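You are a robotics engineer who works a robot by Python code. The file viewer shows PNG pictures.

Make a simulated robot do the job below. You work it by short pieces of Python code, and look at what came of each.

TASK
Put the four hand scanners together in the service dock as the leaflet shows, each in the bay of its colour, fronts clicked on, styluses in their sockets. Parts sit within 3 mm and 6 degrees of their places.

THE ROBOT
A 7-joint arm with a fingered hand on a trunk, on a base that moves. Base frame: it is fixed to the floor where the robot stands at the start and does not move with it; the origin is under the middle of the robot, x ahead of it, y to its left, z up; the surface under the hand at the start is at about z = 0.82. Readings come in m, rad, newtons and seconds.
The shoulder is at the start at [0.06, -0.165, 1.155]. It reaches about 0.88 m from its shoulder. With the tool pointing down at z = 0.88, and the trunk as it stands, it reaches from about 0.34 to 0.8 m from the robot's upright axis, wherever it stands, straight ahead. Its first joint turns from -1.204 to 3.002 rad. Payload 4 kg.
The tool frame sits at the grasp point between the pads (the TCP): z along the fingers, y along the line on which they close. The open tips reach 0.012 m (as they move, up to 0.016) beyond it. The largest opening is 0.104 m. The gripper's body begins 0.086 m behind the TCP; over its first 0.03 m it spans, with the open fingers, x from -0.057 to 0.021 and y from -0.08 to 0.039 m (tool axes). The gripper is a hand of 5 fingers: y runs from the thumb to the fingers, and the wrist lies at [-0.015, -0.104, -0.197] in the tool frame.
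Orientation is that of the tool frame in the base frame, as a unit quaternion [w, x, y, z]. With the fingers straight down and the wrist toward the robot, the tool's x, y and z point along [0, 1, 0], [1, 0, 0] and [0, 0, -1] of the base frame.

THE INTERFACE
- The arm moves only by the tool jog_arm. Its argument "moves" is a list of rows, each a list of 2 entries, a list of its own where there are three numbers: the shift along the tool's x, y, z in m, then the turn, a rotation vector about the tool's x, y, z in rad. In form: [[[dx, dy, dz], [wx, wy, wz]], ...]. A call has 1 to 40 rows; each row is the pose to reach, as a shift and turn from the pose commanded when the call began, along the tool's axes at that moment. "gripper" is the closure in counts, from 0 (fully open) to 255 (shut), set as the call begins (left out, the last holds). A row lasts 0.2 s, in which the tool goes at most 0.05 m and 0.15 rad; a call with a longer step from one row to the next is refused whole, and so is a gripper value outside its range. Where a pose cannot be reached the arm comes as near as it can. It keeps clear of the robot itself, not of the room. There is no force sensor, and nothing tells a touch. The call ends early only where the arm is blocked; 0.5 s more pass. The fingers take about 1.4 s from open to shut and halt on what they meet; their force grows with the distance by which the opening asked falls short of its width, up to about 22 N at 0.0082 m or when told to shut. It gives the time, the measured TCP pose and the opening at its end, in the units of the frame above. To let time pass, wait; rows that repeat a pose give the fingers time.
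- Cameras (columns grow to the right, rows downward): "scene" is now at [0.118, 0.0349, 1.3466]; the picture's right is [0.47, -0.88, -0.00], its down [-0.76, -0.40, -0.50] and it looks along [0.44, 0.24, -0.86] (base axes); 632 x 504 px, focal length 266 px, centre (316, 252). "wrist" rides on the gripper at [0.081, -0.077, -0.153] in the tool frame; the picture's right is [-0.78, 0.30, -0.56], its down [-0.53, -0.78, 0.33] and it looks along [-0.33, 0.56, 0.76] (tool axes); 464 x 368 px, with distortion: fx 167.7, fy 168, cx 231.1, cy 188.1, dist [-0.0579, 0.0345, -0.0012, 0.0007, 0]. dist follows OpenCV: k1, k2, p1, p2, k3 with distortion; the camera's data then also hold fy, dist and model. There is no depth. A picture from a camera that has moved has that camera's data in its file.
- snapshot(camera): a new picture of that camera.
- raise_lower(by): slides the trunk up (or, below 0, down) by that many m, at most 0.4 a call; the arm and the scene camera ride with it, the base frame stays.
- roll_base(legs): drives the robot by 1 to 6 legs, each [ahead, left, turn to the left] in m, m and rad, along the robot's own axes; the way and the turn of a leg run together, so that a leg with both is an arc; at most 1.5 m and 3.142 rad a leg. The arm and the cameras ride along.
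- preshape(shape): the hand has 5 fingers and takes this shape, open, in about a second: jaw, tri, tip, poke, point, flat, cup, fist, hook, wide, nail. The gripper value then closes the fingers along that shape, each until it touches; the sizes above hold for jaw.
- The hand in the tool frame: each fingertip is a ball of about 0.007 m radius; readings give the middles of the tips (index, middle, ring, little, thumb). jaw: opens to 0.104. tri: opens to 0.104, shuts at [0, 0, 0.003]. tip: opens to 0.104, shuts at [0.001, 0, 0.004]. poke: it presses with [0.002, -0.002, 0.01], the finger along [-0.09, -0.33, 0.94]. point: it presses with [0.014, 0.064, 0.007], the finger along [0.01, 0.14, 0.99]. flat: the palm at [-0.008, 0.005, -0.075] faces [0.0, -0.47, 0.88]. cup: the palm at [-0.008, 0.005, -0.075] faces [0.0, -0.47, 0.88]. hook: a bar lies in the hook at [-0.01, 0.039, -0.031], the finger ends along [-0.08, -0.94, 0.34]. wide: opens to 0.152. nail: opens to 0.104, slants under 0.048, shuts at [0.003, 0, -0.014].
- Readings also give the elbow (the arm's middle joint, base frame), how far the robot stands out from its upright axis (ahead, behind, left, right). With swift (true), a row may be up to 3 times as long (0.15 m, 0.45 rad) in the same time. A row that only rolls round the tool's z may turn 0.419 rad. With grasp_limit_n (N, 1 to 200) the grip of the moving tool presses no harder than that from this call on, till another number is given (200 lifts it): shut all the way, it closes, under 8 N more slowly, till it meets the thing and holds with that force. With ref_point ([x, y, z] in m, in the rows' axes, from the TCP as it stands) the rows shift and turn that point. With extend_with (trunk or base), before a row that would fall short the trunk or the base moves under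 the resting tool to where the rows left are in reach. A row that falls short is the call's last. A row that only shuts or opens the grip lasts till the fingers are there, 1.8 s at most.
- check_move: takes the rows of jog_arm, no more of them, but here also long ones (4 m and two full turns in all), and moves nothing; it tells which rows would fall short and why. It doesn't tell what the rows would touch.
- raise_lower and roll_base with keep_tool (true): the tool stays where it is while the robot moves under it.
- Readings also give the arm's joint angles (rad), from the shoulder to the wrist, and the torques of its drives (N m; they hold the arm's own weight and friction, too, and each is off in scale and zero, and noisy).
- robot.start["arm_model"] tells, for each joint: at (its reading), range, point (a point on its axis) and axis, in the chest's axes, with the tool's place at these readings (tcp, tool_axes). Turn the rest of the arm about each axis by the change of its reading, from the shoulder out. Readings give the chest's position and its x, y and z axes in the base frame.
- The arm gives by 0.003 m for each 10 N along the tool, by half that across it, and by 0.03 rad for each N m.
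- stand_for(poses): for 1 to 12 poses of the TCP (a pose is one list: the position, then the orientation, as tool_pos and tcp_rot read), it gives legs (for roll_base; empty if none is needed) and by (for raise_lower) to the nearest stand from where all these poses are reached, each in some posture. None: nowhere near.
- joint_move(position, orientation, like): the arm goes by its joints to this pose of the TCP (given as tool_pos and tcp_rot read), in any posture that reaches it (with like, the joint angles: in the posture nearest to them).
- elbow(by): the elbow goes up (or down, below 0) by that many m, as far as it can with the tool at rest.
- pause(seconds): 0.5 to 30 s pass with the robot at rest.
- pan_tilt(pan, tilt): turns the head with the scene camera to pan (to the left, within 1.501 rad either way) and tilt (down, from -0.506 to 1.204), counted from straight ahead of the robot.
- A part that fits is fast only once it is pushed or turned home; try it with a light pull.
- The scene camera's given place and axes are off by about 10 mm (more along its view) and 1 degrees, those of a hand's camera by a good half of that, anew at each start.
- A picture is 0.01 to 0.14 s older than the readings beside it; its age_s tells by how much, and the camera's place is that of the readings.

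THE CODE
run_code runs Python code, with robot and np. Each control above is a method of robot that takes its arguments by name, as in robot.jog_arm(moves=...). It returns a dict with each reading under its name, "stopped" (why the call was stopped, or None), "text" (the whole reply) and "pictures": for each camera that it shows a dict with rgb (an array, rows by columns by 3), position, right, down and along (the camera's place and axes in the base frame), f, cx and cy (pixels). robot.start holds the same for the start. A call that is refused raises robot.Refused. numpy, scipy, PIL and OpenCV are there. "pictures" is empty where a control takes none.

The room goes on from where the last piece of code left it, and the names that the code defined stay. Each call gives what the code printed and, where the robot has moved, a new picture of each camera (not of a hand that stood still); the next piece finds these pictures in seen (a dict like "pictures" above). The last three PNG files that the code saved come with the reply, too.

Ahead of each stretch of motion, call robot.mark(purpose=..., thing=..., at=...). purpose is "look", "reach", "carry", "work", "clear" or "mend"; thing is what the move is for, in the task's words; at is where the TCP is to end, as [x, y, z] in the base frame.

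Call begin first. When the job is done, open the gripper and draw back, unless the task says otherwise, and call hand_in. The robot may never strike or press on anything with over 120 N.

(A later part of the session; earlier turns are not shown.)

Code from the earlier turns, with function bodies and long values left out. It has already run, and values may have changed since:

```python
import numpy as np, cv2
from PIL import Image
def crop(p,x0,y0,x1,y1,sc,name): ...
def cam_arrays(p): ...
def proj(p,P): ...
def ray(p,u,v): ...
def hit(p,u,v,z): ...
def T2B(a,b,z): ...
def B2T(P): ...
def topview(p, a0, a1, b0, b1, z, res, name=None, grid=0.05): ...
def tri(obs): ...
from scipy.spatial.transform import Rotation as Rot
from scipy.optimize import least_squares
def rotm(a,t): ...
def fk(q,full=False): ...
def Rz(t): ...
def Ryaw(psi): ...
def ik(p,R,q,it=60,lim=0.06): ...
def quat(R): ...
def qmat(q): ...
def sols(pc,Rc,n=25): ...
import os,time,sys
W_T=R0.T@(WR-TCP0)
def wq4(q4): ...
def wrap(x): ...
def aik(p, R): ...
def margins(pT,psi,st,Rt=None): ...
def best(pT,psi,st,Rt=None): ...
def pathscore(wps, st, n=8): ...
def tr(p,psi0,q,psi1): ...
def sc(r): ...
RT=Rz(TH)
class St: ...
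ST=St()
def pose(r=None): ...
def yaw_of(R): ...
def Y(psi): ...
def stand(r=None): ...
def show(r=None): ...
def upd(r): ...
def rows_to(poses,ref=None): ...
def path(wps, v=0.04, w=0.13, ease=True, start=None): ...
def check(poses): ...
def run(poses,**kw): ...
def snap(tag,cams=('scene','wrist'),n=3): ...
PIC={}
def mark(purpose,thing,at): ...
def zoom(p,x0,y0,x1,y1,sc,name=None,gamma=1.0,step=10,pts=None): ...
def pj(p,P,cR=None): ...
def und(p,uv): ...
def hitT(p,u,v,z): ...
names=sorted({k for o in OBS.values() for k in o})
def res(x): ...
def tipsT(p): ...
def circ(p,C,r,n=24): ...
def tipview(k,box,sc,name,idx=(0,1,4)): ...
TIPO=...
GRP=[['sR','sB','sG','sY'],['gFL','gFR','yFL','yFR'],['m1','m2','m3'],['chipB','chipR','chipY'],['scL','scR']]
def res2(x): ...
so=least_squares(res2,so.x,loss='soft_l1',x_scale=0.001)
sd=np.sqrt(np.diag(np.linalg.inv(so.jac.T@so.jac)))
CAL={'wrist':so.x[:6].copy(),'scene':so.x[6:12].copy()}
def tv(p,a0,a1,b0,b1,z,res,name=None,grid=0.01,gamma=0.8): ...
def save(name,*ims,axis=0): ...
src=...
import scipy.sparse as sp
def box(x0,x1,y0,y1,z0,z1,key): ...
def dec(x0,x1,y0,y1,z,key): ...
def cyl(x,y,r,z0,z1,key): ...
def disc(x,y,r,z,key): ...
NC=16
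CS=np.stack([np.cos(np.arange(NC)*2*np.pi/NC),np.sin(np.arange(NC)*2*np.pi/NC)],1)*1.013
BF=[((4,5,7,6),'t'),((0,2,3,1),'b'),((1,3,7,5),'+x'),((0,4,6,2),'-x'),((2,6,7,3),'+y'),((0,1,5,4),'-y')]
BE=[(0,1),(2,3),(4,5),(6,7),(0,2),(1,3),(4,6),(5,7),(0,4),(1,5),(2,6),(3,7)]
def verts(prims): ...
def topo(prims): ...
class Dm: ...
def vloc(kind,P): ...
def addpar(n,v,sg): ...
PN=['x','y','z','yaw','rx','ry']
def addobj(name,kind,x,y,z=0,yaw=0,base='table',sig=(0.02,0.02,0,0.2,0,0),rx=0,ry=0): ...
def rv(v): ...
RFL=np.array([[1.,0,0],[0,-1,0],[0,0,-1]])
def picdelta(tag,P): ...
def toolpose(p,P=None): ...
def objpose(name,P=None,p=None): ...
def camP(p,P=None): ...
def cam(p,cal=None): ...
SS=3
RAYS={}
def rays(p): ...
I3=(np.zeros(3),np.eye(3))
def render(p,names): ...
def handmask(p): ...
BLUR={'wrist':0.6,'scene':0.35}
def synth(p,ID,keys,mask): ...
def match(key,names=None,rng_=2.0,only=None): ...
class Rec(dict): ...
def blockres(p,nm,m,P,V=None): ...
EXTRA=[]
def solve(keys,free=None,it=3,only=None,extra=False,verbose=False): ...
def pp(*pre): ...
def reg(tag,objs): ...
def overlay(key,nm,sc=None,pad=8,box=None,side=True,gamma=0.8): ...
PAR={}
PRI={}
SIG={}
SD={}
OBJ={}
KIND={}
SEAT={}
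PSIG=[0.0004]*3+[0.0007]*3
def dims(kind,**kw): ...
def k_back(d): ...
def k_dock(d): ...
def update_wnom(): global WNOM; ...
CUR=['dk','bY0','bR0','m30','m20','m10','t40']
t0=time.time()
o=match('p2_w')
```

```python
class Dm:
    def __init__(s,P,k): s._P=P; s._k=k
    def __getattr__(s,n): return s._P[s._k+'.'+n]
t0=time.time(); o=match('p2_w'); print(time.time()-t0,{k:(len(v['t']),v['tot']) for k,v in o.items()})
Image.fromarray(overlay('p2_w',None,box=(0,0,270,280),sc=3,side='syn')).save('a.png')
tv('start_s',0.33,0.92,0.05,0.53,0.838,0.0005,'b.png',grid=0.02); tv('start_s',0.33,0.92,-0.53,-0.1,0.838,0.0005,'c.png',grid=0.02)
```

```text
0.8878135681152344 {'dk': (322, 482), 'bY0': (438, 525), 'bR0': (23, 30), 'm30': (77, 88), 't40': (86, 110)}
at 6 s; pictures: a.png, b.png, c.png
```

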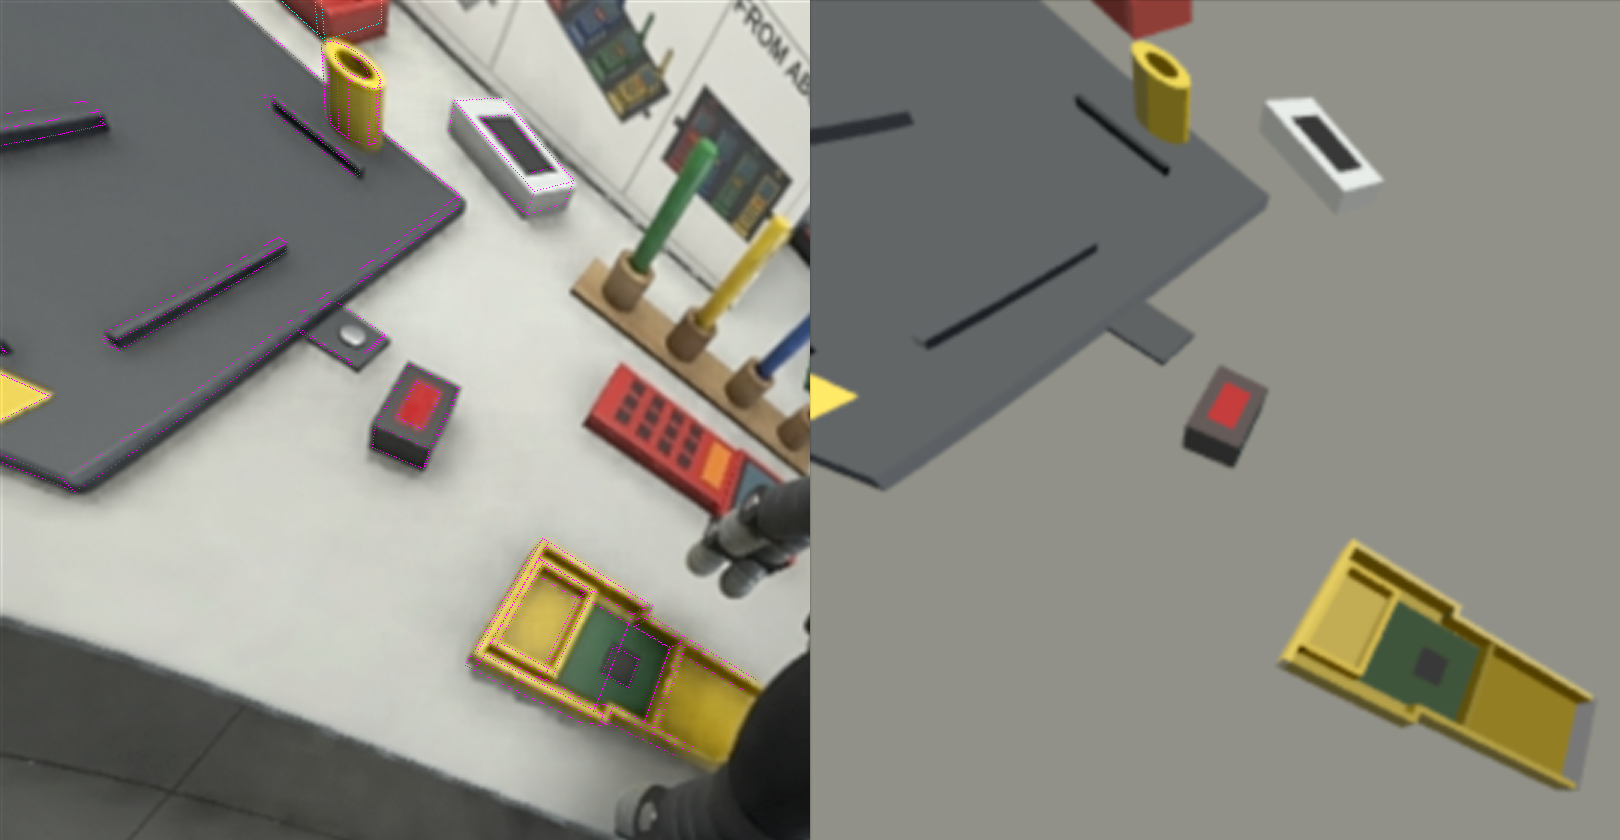

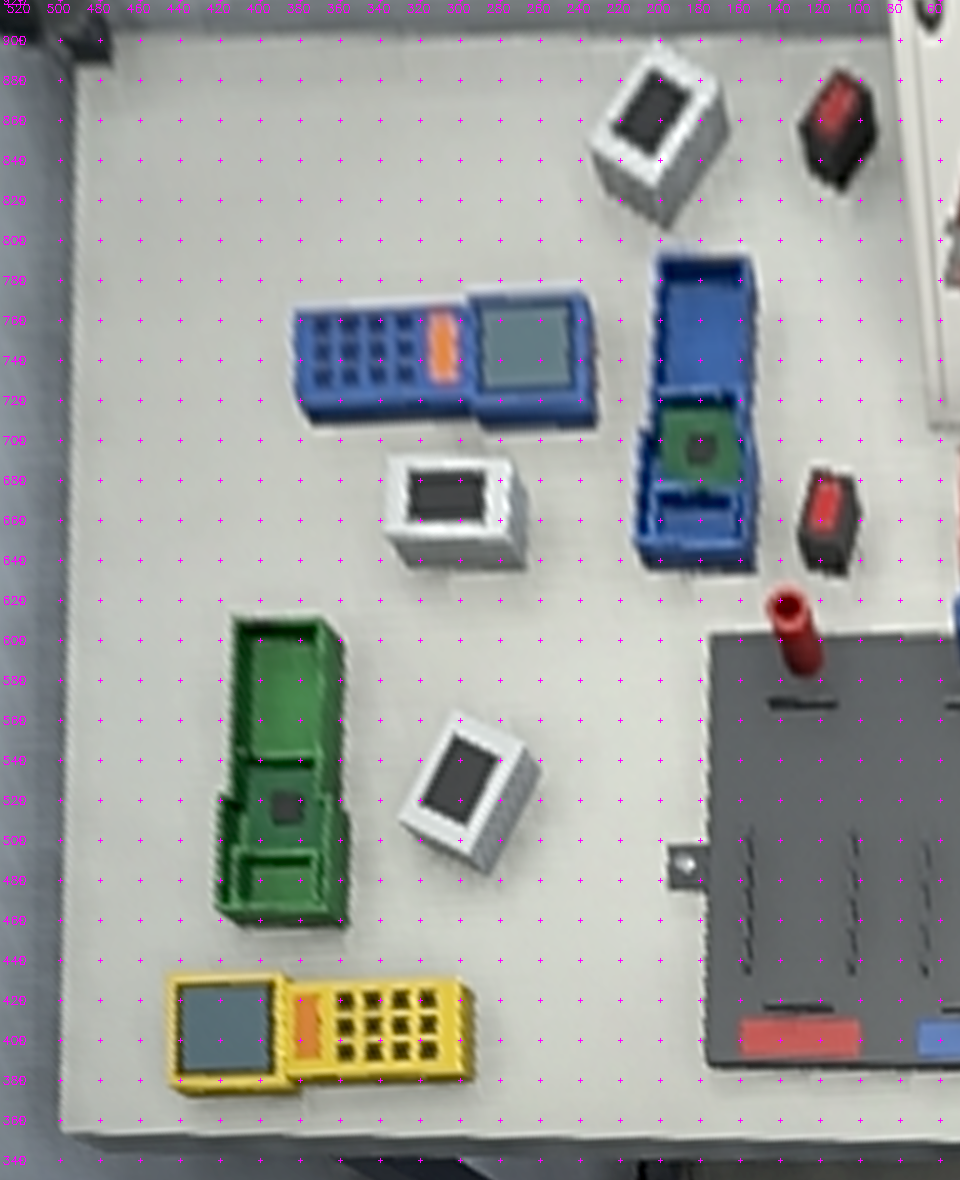

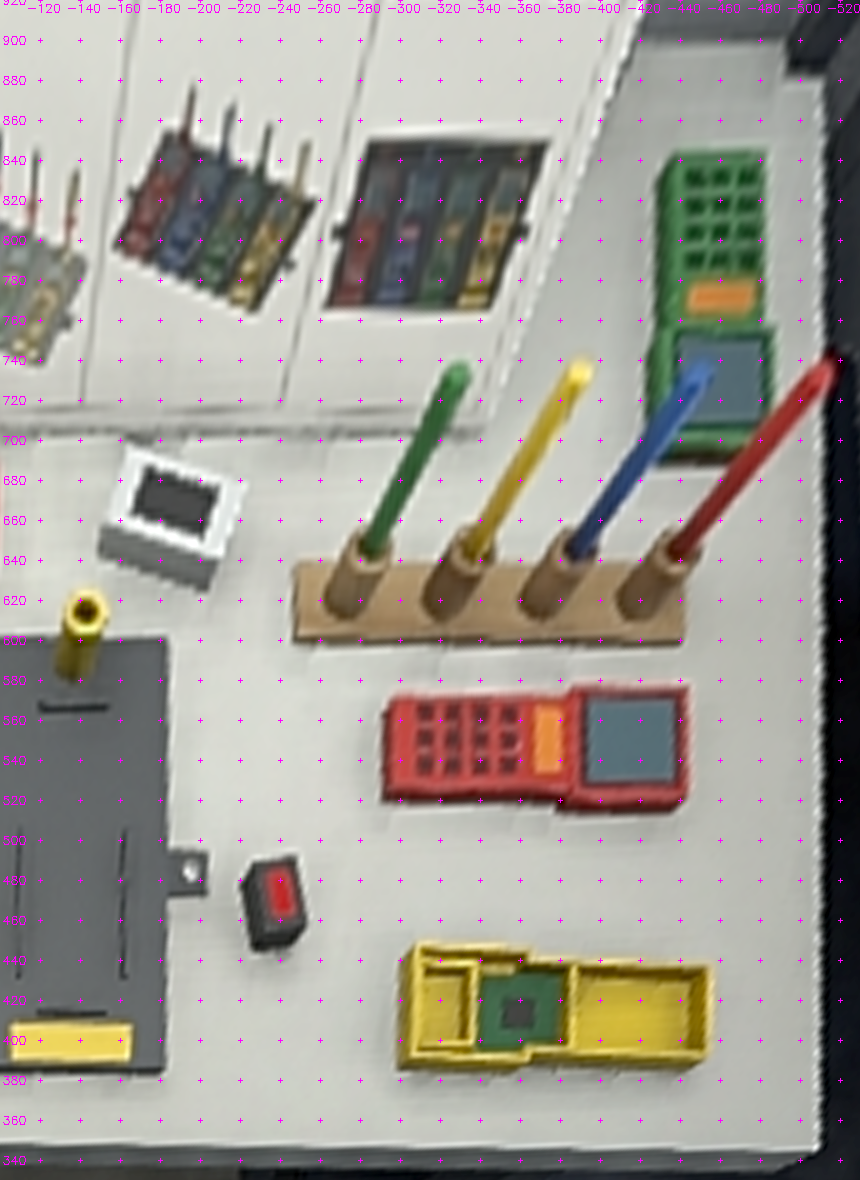

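```python
def k_front(d):
    x0,x1=-d.L/2,d.L/2; xs=x1-d.HL; H=d.H
    pr=[box(x0,xs,-d.W/2,d.W/2,0,H,'a'),box(xs,x1,-d.HW/2,d.HW/2,0,H,'h'),dec(d.sx-d.bl/2,d.sx+d.bl/2,-d.bw/2,d.bw/2,H+0.0003,'bez'),dec(d.sx-d.sl/2,d.sx+d.sl/2,-d.sw/2,d.sw/2,H+0.0006,'scr'),dec(d.ox-d.ol/2,d.ox+d.ol/2,-d.ow/2,d.ow/2,H+d.kh,'or')]
    for i in range(4):
        for j in (-1,0,1): x=d.kx-i*d.kp; y=j*d.kq; pr.append(dec(x-d.kl/2,x+d.kl/2,y-d.kw/2,y+d.kw/2,H+d.kh,'key'))
    return pr
KIND['front']=k_front
dims('front',L=148,HL=58,W=48,HW=58,H=(11,3),sx=45.5,bl=49,bw=48,sl=45,sw=43,ox=5,ol=13,ow=33,kh=(1,.5),kx=-14.5,kp=13.6,kq=12.7,kl=9,kw=8)
addobj('bG0','back',0.5375,0.391,0,179.5); addobj('bB0','back',0.720,0.181,0,178.5)
addobj('fY0','front',0.408,0.373,0,91); addobj('fB0','front',0.748,0.311,0,-89); addobj('fR0','front',0.552,-0.372,0,-90); addobj('fG0','front',0.775,-0.463,0,180.5)
addobj('t10','bat',0.862,0.201,0,-30); addobj('t20','bat',0.671,0.306,0,90); addobj('t30','bat',0.529,0.300,0,-28)
CUR=['dk','bY0','bR0','bG0','bB0','m30','m20','m10','t10','t20','t30','t40','fY0','fB0','fR0','fG0']
for t in ('start','p1','p2'): reg(t,CUR)
def tipres(P):
    out=[]
    for k,o in TIPO.items():
        p=PIC[k]; t,R=toolpose(p,P); uv=pj(p,t+np.array(p['r']['fingertips'])@R.T,camP(p,P))
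        for i,(u,v,sg) in o.items(): out.append((uv[i]-[u,v])/sg/1.3)
    return np.concatenate(out)
EXTRA[:]=[tipres]
KEYS=['start_s','start_w','p1_s','p1_w','p2_s','p2_w']
t0=time.time()
for it in range(5):
    for k in KEYS: match(k,rng_=2.5 if it<2 else 1.5)
    st_=solve(KEYS,it=2,extra=True); print(it,time.time()-t0,np.mean([x[4] for x in st_]))
pp('wrist','scene','table','back','dock','mod','bat','front',*CUR,*KEYS)
save('a.png',overlay('p2_w',None,box=(0,0,310,280),sc=5,side=False))
save('b.png',overlay('p1_w',None,box=(0,0,270,280),sc=5,side=False))
save('c.png',overlay('start_s',None,box=(95,115,345,285),sc=6,side=False))
```

```text
0 7.033243179321289 0.21802631578947365
1 14.572819232940674 0.1443421052631579
2 21.90681481361389 0.11623376623376624
3 29.376762628555298 0.10584415584415585
4 35.66173267364502 0.10025974025974026
wrist: c0=-0.57(0.61) c1=-2.53(0.65) c2=9.23(0.89) c3=0.28(0.05) c4=0.52(0.05) c5=0.45(0.08)
scene: c0=3.98(0.95) c1=-11.37(0.72) c2=-3.34(1.03) c3=0.79(0.03) c4=0.74(0.05) c5=0.54(0.08)
table: z=822.51(0.74)
back: L=149.57(0.18) HL=59.44(0.14) w=2.81(0.04) H=14.40(0.08) W=47.52(0.10) HW=57.38(0.10) px=56.95(0.09) pl=23.75(0.10) pw=37.68(0.12) v=3.15(0.06) f=3.43(0.11) dx=-7.61(0.12) dh=12.87(0.17) ph=12.54(0.10) cw=42.01(0.22) cz=4.91(0.14) kx=16.24(0.24) k=16.48(0.28)
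dock: T=7.41(0.09) x0=-103.49(0.12) x1=117.28(0.15) W=368.17(0.38) p=89.68(0.09) g=51.12(0.08) e=154.50(0.18) r=1.77(0.05) r0=-58.59(0.13) r1=14.84(0.25) h=4.93(0.07) ew=35.60(0.19) l0=-99.44(0.15) l1=-82.16(0.13) lw=59.54(0.20) sx=103.11(0.15) sr=10.11(0.05) sh=28.08(0.12) hr=6.43(0.08) tl=22.46(0.11) tx=0.87(0.12) tw=24.44(0.16) th=0.62(0.17)
mod: L=35.52(0.18) W=21.59(0.11) H=18.05(0.15) l=22.84(0.47) w=11.00(0.28)
bat: L=61.82(0.16) W=40.36(0.14) H=17.92(0.11) l=38.92(0.21) w=26.64(0.18)
front: L=149.73(0.22) HL=59.71(0.21) W=48.23(0.15) HW=58.30(0.19) H=10.95(0.10) sx=44.47(0.12) bl=49.40(0.21) bw=46.86(0.20) sl=44.92(0.22) sw=41.30(0.21) ox=2.53(0.19) ol=13.46(0.34) ow=32.37(0.44) kh=1.27(0.09) kx=-17.04(0.13) kp=13.91(0.06) kq=13.07(0.09) kl=8.39(0.11) kw=8.71(0.13)
dk: x=496.31(0.81) y=-2.25(0.64) yaw=-0.57(0.09)
bY0: x=418.58(0.88) y=-381.03(0.71) yaw=87.68(0.10)
bR0: x=671.52(0.81) y=-24.20(0.66) yaw=89.48(0.12)
bG0: x=542.97(1.13) y=396.64(0.82) yaw=178.82(0.10)
bB0: x=727.18(0.96) y=184.11(0.74) yaw=177.54(0.10)
m30: x=472.86(0.80) y=-238.56(0.65) yaw=9.62(0.32)
m20: x=668.59(0.90) y=118.13(0.69) yaw=-13.15(0.44)
m10: x=870.17(1.02) y=113.48(0.83) yaw=-32.41(0.91)
t10: x=867.65(1.07) y=204.75(0.85) yaw=-33.23(0.47)
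t20: x=674.06(1.07) y=307.48(0.79) yaw=87.80(0.33)
t30: x=530.49(1.03) y=300.56(0.76) yaw=-26.67(0.26)
t40: x=669.54(0.80) y=-186.68(0.66) yaw=71.22(0.29)
fY0: x=410.68(1.12) y=378.85(0.85) yaw=90.74(0.11)
fB0: x=755.80(1.11) y=316.34(0.82) yaw=-88.68(0.14)
fR0: x=554.09(0.86) y=-373.46(0.69) yaw=-90.48(0.14)
fG0: x=780.73(0.98) y=-464.55(0.85) yaw=179.51(0.17)
start_s: d0=0.11(0.25) d1=0.12(0.27) d2=-0.08(0.25) d3=-0.01(0.02) d4=-0.00(0.03) d5=0.00(0.02)
start_w: d0=-0.53(0.36) d1=-0.60(0.34) d2=-0.42(0.33) d3=-0.03(0.03) d4=0.07(0.03) d5=-0.04(0.03)
p1_s: d0=0.06(0.26) d1=0.09(0.29) d2=0.01(0.25) d3=-0.00(0.03) d4=0.01(0.03) d5=-0.01(0.02)
p1_w: d0=0.88(0.27) d1=0.20(0.27) d2=0.42(0.26) d3=0.08(0.03) d4=-0.00(0.03) d5=-0.02(0.03)
p2_s: d0=-0.16(0.25) d1=-0.21(0.28) d2=0.08(0.25) d3=0.01(0.02) d4=-0.01(0.03) d5=0.01(0.02)
p2_w: d0=-0.39(0.37) d1=0.40(0.33) d2=-0.01(0.29) d3=-0.03(0.03) d4=-0.07(0.03) d5=0.05(0.03)
at 6 s; pictures: a.png, b.png, c.png
```

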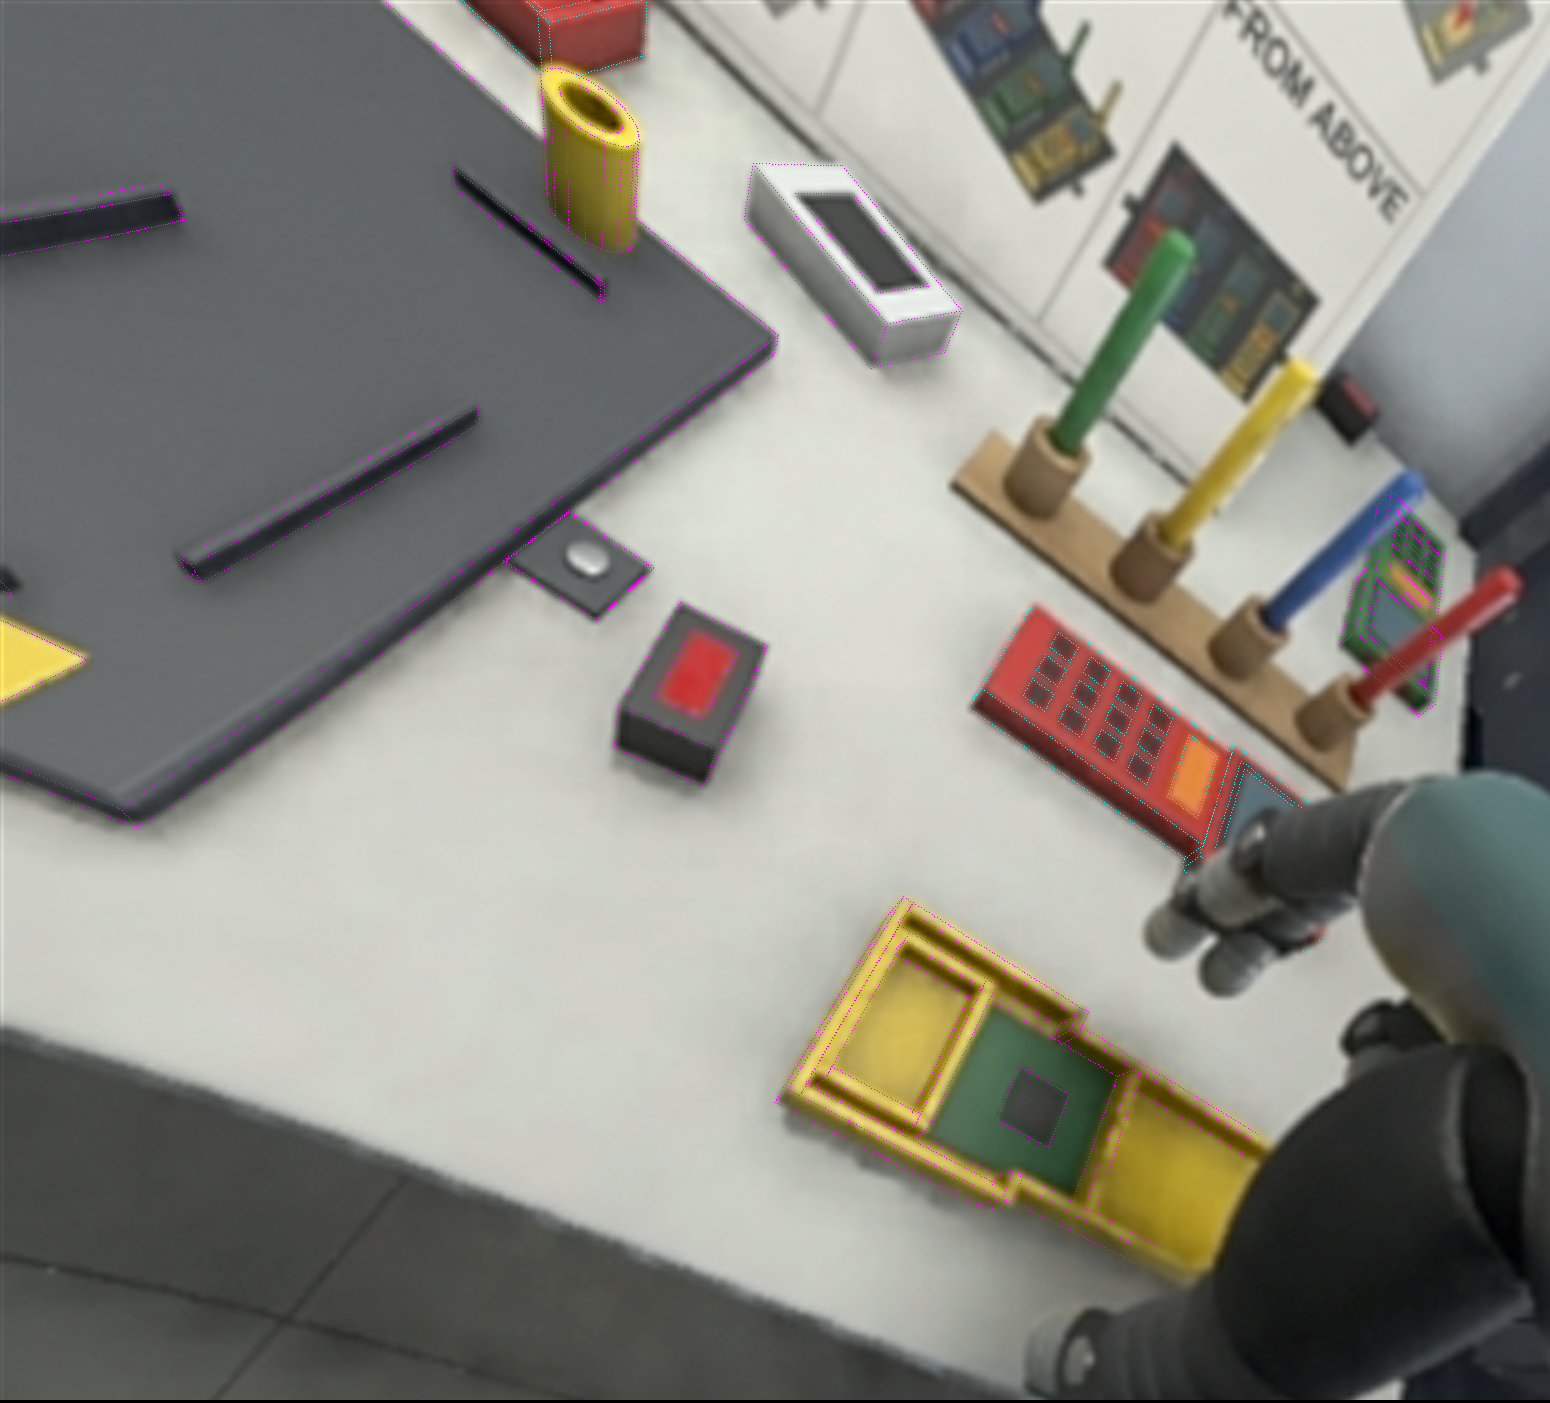

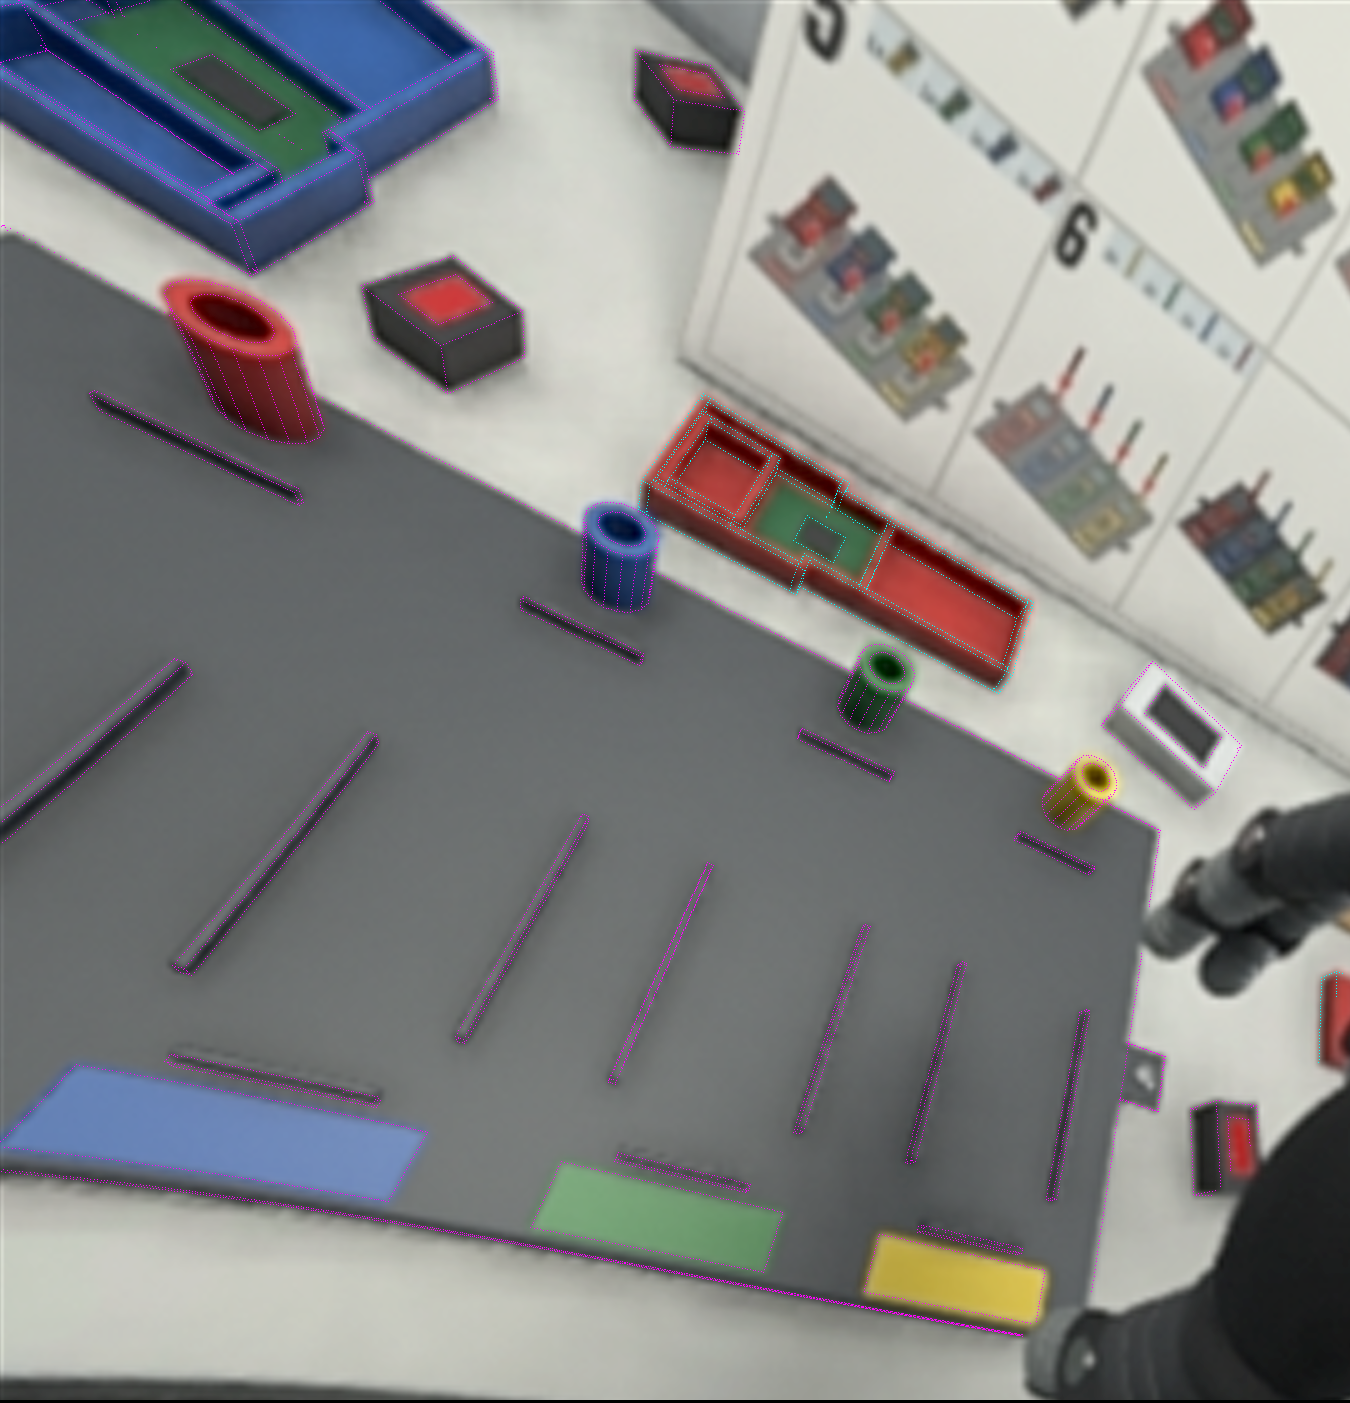

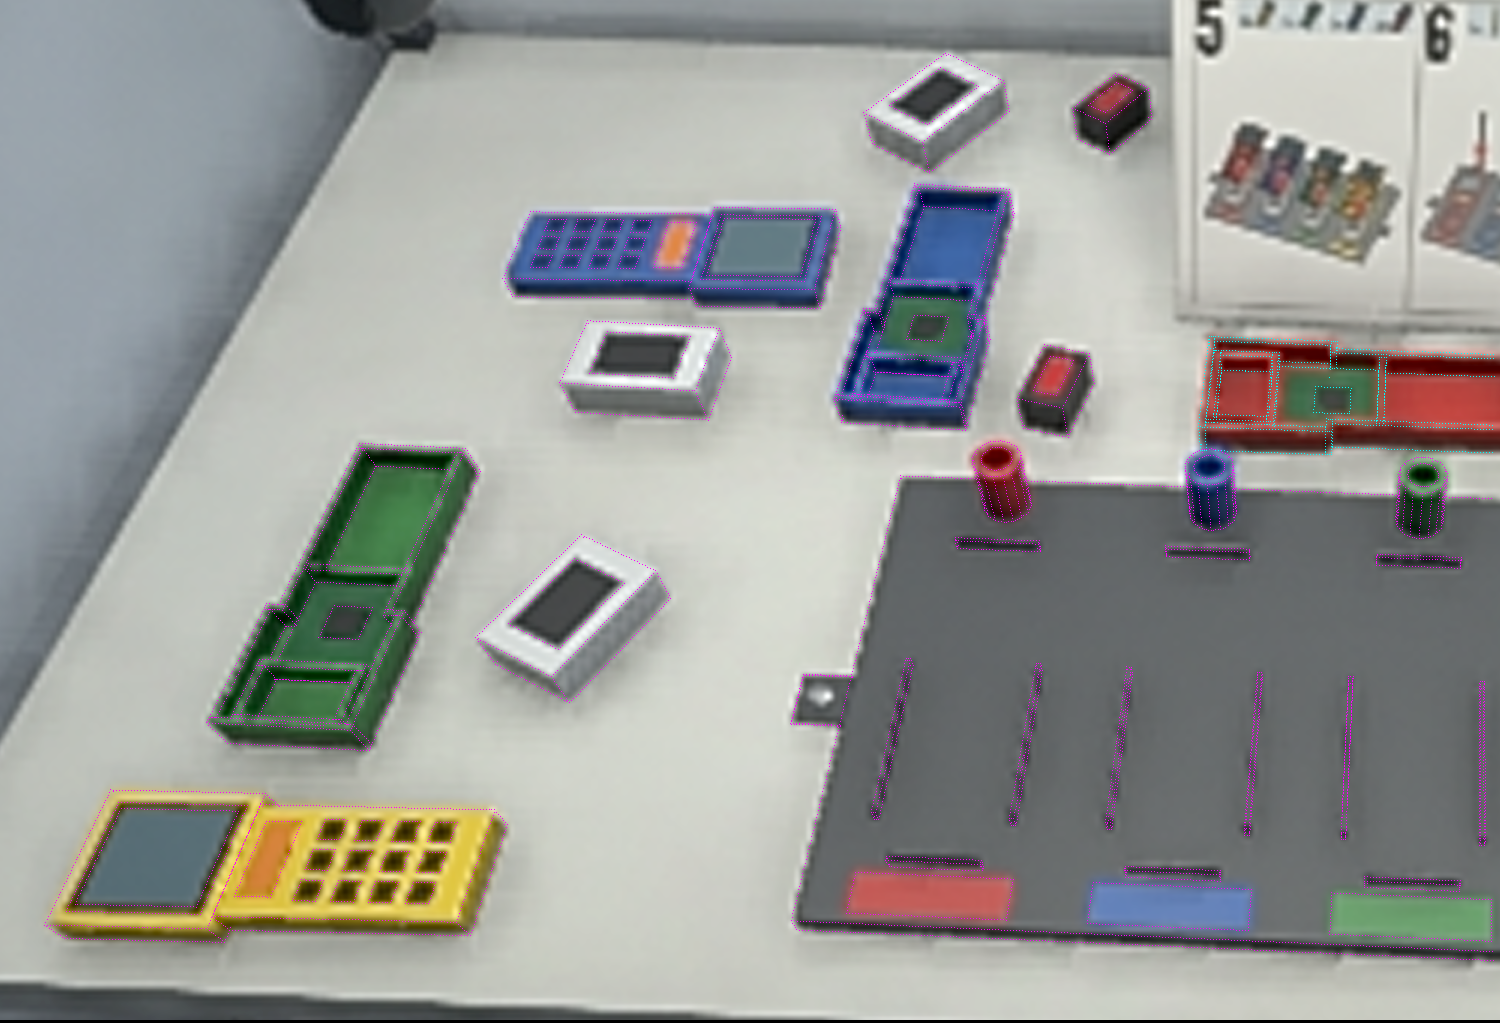

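```python
def snapr(tag,objs=None,sync=True):
    snap(tag); reg(tag,CUR if objs is None else objs); t,R=toolpose(PIC[tag+'_w'])
    print(tag,'tool',t.round(4),'yaw %.2f'%yaw_of(R),'z',R[:2,2].round(4),' minus cmd',((t-ST.cmd[0])*1000).round(1),'rot',np.degrees(Rot.from_matrix(R@ST.cmd[1].T).as_rotvec()).round(2))
    if sync: ST.cmd=(t,R)
def at(nm,x=0,y=0,z=0):
    t,R=objpose(nm); return t+R@np.array([x,y,z])
def oyaw(nm): R=objpose(nm)[1]; return np.degrees(np.arctan2(R[1,0],R[0,0]))
def grip(g,n=1,**kw):
    r=upd(robot.jog_arm(moves=[[[0,0,0],[0,0,0]]]*n,gripper=g,**kw)); show(); print('   tips',r['fingertips']); return r
ST.cmd=toolpose(PIC['p2_w'])
G=at('bY0',0.032,0,0.014); psi=oyaw('bY0')-90; print(G,psi)
mark('reach','yellow back shell',G)
run(path([(G[0],G[1],G[2]+0.022,psi),(*G,psi)],v=0.025))
snapr('p3',sync=False)
for i in range(2):
    match('p3_w'); match('p3_s'); solve(['p3_w','p3_s'],free=['p3_w','p3_s'])
pp('p3_w','p3_s'); print(ST.r['fingertips'])
save('a.png',overlay('p3_w',None,box=(100,120,330,320),sc=6,side=False))
```

```text
[ 0.4199 -0.3491  0.8365] -2.322569476590971
t 7.1 tcp [ 0.4212 -0.3491  0.8365] yaw -1.61 zaxis [-0.0013 -0.0055] gap 0.0783 stopped None
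   q [ 1.69  0.95 -2.11  1.98 -2.3   0.69 -2.12] elbow [ 0.066 -0.508  1.17 ] stand [  0.001  -0.004 -25.021   1.157]
p3 tool [ 0.4193 -0.3492  0.8354] yaw -1.74 z [ 0.0007 -0.0055]  minus cmd [-0.6 -0.1 -1.1] rot [-0.32 -0.04  0.58]
p3_w: d0=1.10(0.05) d1=-0.50(0.08) d2=1.25(0.07) d3=-0.06(0.02) d4=0.02(0.02) d5=0.02(0.01)
p3_s: d0=0.23(0.13) d1=-0.05(0.17) d2=-0.17(0.13) d3=0.00(0.01) d4=0.00(0.01) d5=0.02(0.01)
[[0.0076, 0.0477, 0.005], [-0.0087, 0.0476, 0.0044], [-0.0261, -0.0073, -0.0549], [-0.0362, -0.0082, -0.0623], [0.0003, -0.047, 0.0029]]
at 7 s; pictures: scene, wrist, a.png
```

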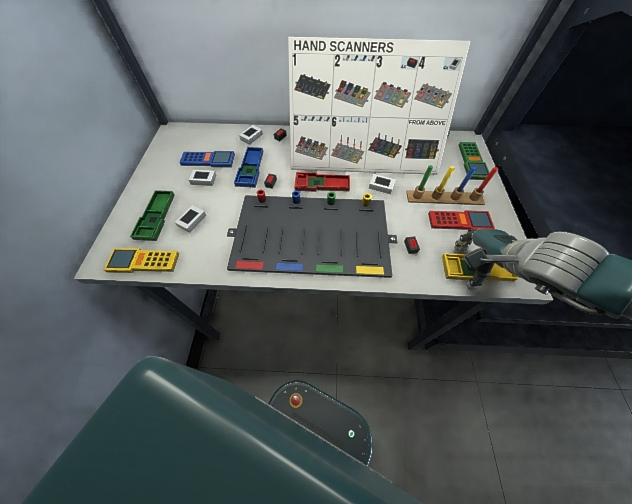

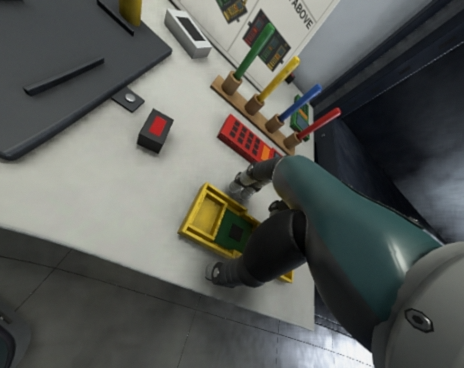

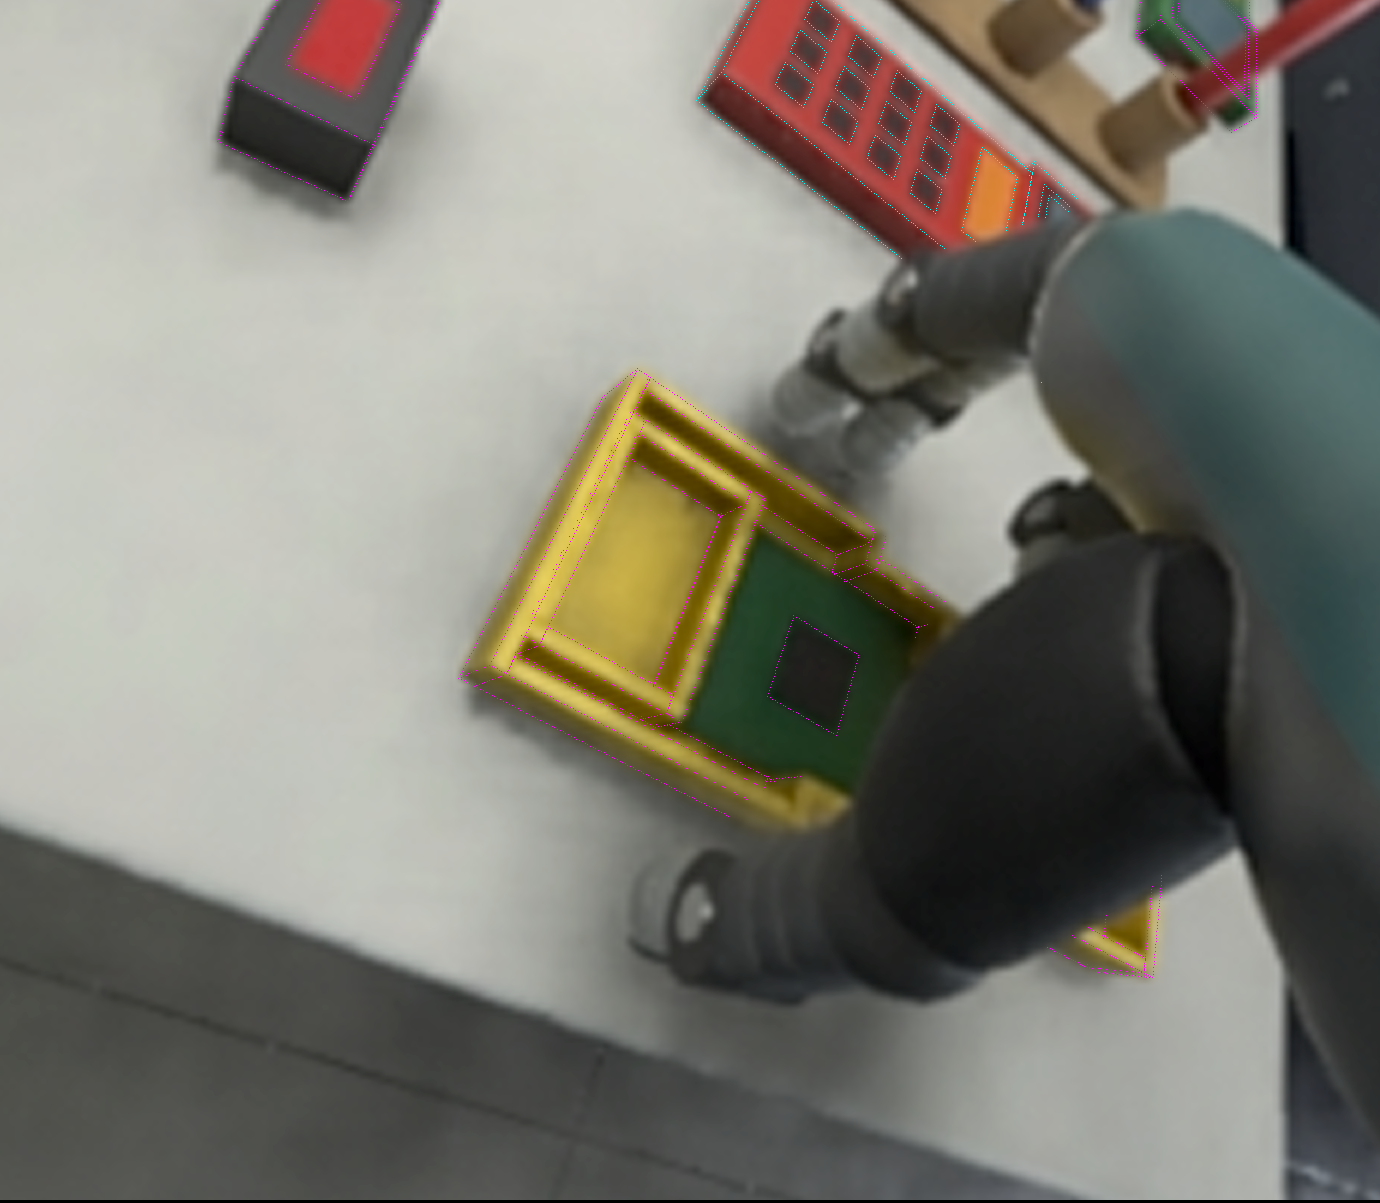

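```python
PSIG=[0.0005]*3+[0.0007]*3
def reg(tag,objs):
    for c in 'sw':
        k=tag+'_'+c
        if k not in PIC: continue
        p=PIC[k]; U,_,Vt=np.linalg.svd(cam_arrays(p)[1]); p['Rn']=U@Vt; p['objs']=list(objs)
        for i in range(6): addpar(k+'.d%d'%i,0,PSIG[i])
    reprior(tag,True)
def reprior(tag,setv=False):
    p=PIC[tag+'_w']; c=RT.T@np.array(p['position']); Rt=RT.T@p['Rn']@WNOM[1].T; d=(pose(p['r'])[0]-(c-Rt@WNOM[0]))/2
    for i in range(3):
        PRI[tag+'_w.d%d'%i]=d[i]; SIG[tag+'_w.d%d'%i]=0.0005
        if setv: PAR[tag+'_w.d%d'%i]=d[i]
def inhand(new,old,tag,sig=(0.002,0.002,0.0007,0.05,0.015,0.015)):
    t,R=objpose(old,PAR,PIC[tag+'_w']); t0,R0_=toolpose(PIC[tag+'_w']); R0_=R0_@RFL; tl=R0_.T@(t-t0); Rl=R0_.T@R
    yw=np.arctan2(Rl[1,0],Rl[0,0]); e=Rot.from_matrix(Rl@Rz(yw).T).as_rotvec()
    addobj(new,OBJ[old]['kind'],*tl,np.degrees(yw),'tool',sig,e[0],e[1]); CUR[CUR.index(old)]=new
def fit(tag,free=(),n=3,rng_=2.0,cams='ws',also=()):
    ks=[tag+'_'+c for c in cams]
    for i in range(n):
        for k in ks: match(k,rng_=rng_ if i<n-1 else 1.5)
        st_=solve(ks+list(also),free=ks+list(also)+list(free),it=2)
    print([(x[0][-1],)+x[1:] for x in st_ if x[1] in free or x[1]=='dk']); pp(*ks,*free)
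update_wnom()
for t in ('start','p1','p2','p3'): reprior(t)
grip(255,grasp_limit_n=15)
inhand('bY1','bY0','p3')
snapr('p4',sync=False); fit('p4',['bY1'])
save('a.png',overlay('p4_w',None,box=(150,150,330,300),sc=8,side=False))
```

```text
[ 0.0803 -0.0765 -0.1528] [0.0004 0.0009 0.0007] 4
t 8.6 tcp [ 0.4212 -0.3492  0.8368] yaw -1.61 zaxis [-0.0013 -0.0055] gap 0.0552 stopped None
   q [ 1.69  0.95 -2.11  1.98 -2.3   0.69 -2.12] elbow [ 0.062 -0.504  1.171] stand [  0.001  -0.004 -25.021   1.157]
   tips [[0.0077, 0.0325, 0.004], [-0.0086, 0.0338, 0.004], [-0.0261, -0.0073, -0.0549], [-0.0362, -0.0082, -0.0623], [0.0, -0.0364, 0.0033]]
p4 tool [ 0.4205 -0.3492  0.8364] yaw -1.74 z [ 0.0003 -0.0056]  minus cmd [ 0.6 -0.2 -0.1] rot [-0.32 -0.01  0.58]
[('w', 'dk', 516, 523, 0.21), ('w', 'bY1', 416, 444, 0.11), ('s', 'dk', 1057, 1075, 0.09), ('s', 'bY1', 76, 79, 0.07)]
p4_w: d0=0.79(0.08) d1=0.00(0.10) d2=0.87(0.11) d3=-0.04(0.02) d4=-0.03(0.02) d5=-0.02(0.02)
p4_s: d0=0.14(0.13) d1=0.07(0.18) d2=-0.20(0.14) d3=-0.00(0.01) d4=0.00(0.01) d5=0.01(0.01)
bY1: x=-31.33(0.14) y=2.72(0.13) z=-14.22(0.20) yaw=-0.44(0.06) rx=0.37(0.23) ry=-0.34(0.14)
at 9 s; pictures: scene, wrist, a.png
```

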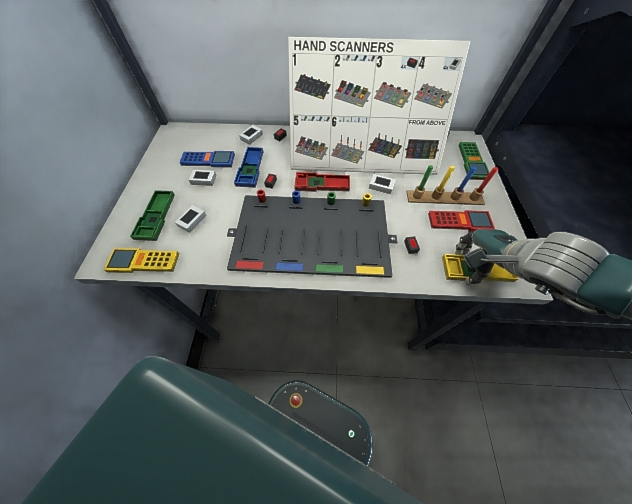

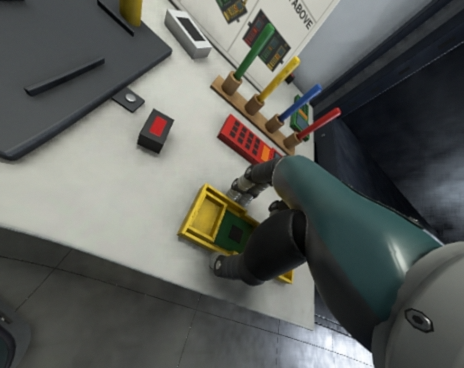

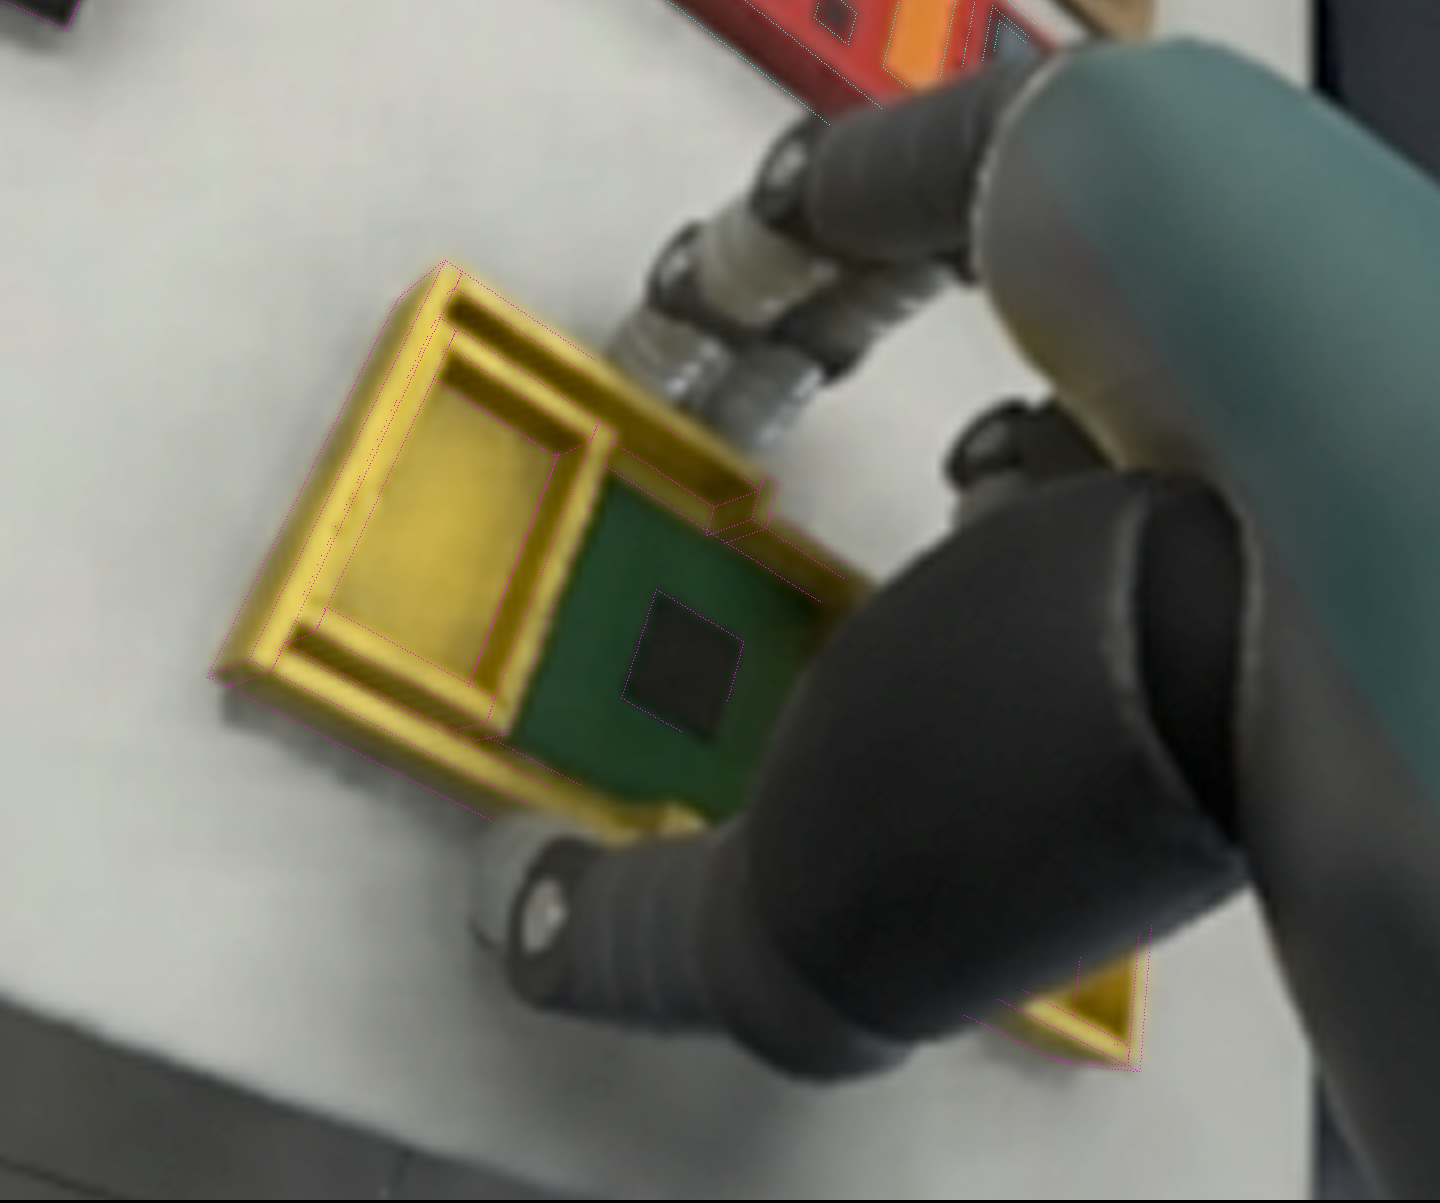

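```python
def wp(p,R,near=0):
    y=yaw_of(R); y+=360*np.round((near-y)/360); t=np.degrees(Rot.from_matrix(Y(y).T@R).as_rotvec()); return (*p,y+0,t[0],t[1])
def tool_for(nm,t,R):
    x,y,z,yw,rx,ry=[PAR[nm+'.'+n] for n in PN]; Rl=rv([rx,ry,0])@rv([0,0,yw]); Rt=R@Rl.T
    return t-Rt@np.array([x,y,z]),Rt@RFL
def bay(c,dz=0):
    t,R=objpose('dk'); return t+R@np.array([0,(1.5-'RBGY'.index(c))*PAR['dock.p'],PAR['dock.T']+dz]),R
SEAT['dock','back']=lambda P:P['dock.T']
SEAT['back','mod']=lambda P:P['back.f']
SEAT['back','bat']=lambda P:P['back.f']
SEAT['back','front']=lambda P:P['back.H']
Hv=wp(*tool_for('bY1',*bay('Y',0.010)),near=-90); print(np.round(Hv,4))
p0=ST.cmd[0]
P=path([(p0[0],p0[1]+0.002,p0[2]+0.025,-3),(0.45,-0.30,0.885,-25),(Hv[0]-0.003,Hv[1]-0.01,0.88,Hv[3]+3),Hv],v=0.04,w=0.14)
r=check(P)
if 'every row is in reach' in r['text']:
    mark('carry','yellow back shell',bay('Y',0.014)[0]+[0.031,0,0]); run(P)
    snapr('p5'); 
    for n in PN: PRI['bY1.'+n]=PAR['bY1.'+n]
    fit('p5',['bY1'],rng_=3)
    save('a.png',overlay('p5_w',None,box=(0,0,464,368),sc=3,side=False))
```

```text
[  0.5264  -0.1395   0.854  -90.1302  -0.374   -0.3396]
every row is in reach
fingertips at the last pose, as now bent (base frame): [[0.556, 0.069, 0.85], [0.541, 0.061, 0.85], [0.509, 0.092, 0.909], [0.499, 0.088, 0.916], [0.519, 0.129, 0.85]]
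t 12.3 tcp [ 0.5262 -0.1398  0.8537] yaw -89.48 zaxis [-0.0056 -0.007 ] gap 0.0507 stopped None
   q [ 1.47 -0.08 -1.76  1.29 -2.01  1.9  -0.66] elbow [ 0.311 -0.277  1.117] stand [  0.003  -0.002 -25.021   1.156]
p5 tool [ 0.5266 -0.1395  0.8536] yaw -89.41 z [-0.0057 -0.0063]  minus cmd [ 0.3 -0.1 -0.4] rot [ 0.02 -0.01  0.72]
[('w', 'dk', 683, 866, 0.49), ('w', 'bY1', 367, 417, 0.21), ('s', 'dk', 961, 1018, 0.12), ('s', 'bY1', 113, 170, 0.41)]
p5_w: d0=-0.70(0.06) d1=-0.05(0.05) d2=0.44(0.05) d3=-0.06(0.02) d4=0.09(0.02) d5=-0.10(0.01)
p5_s: d0=0.26(0.14) d1=-0.11(0.21) d2=0.07(0.18) d3=-0.00(0.01) d4=0.02(0.02) d5=0.02(0.01)
bY1: x=-31.54(0.15) y=2.32(0.14) z=-14.84(0.21) yaw=-1.66(0.08) rx=0.26(0.25) ry=-1.06(0.19)
at 12 s; pictures: scene, wrist, a.png
```

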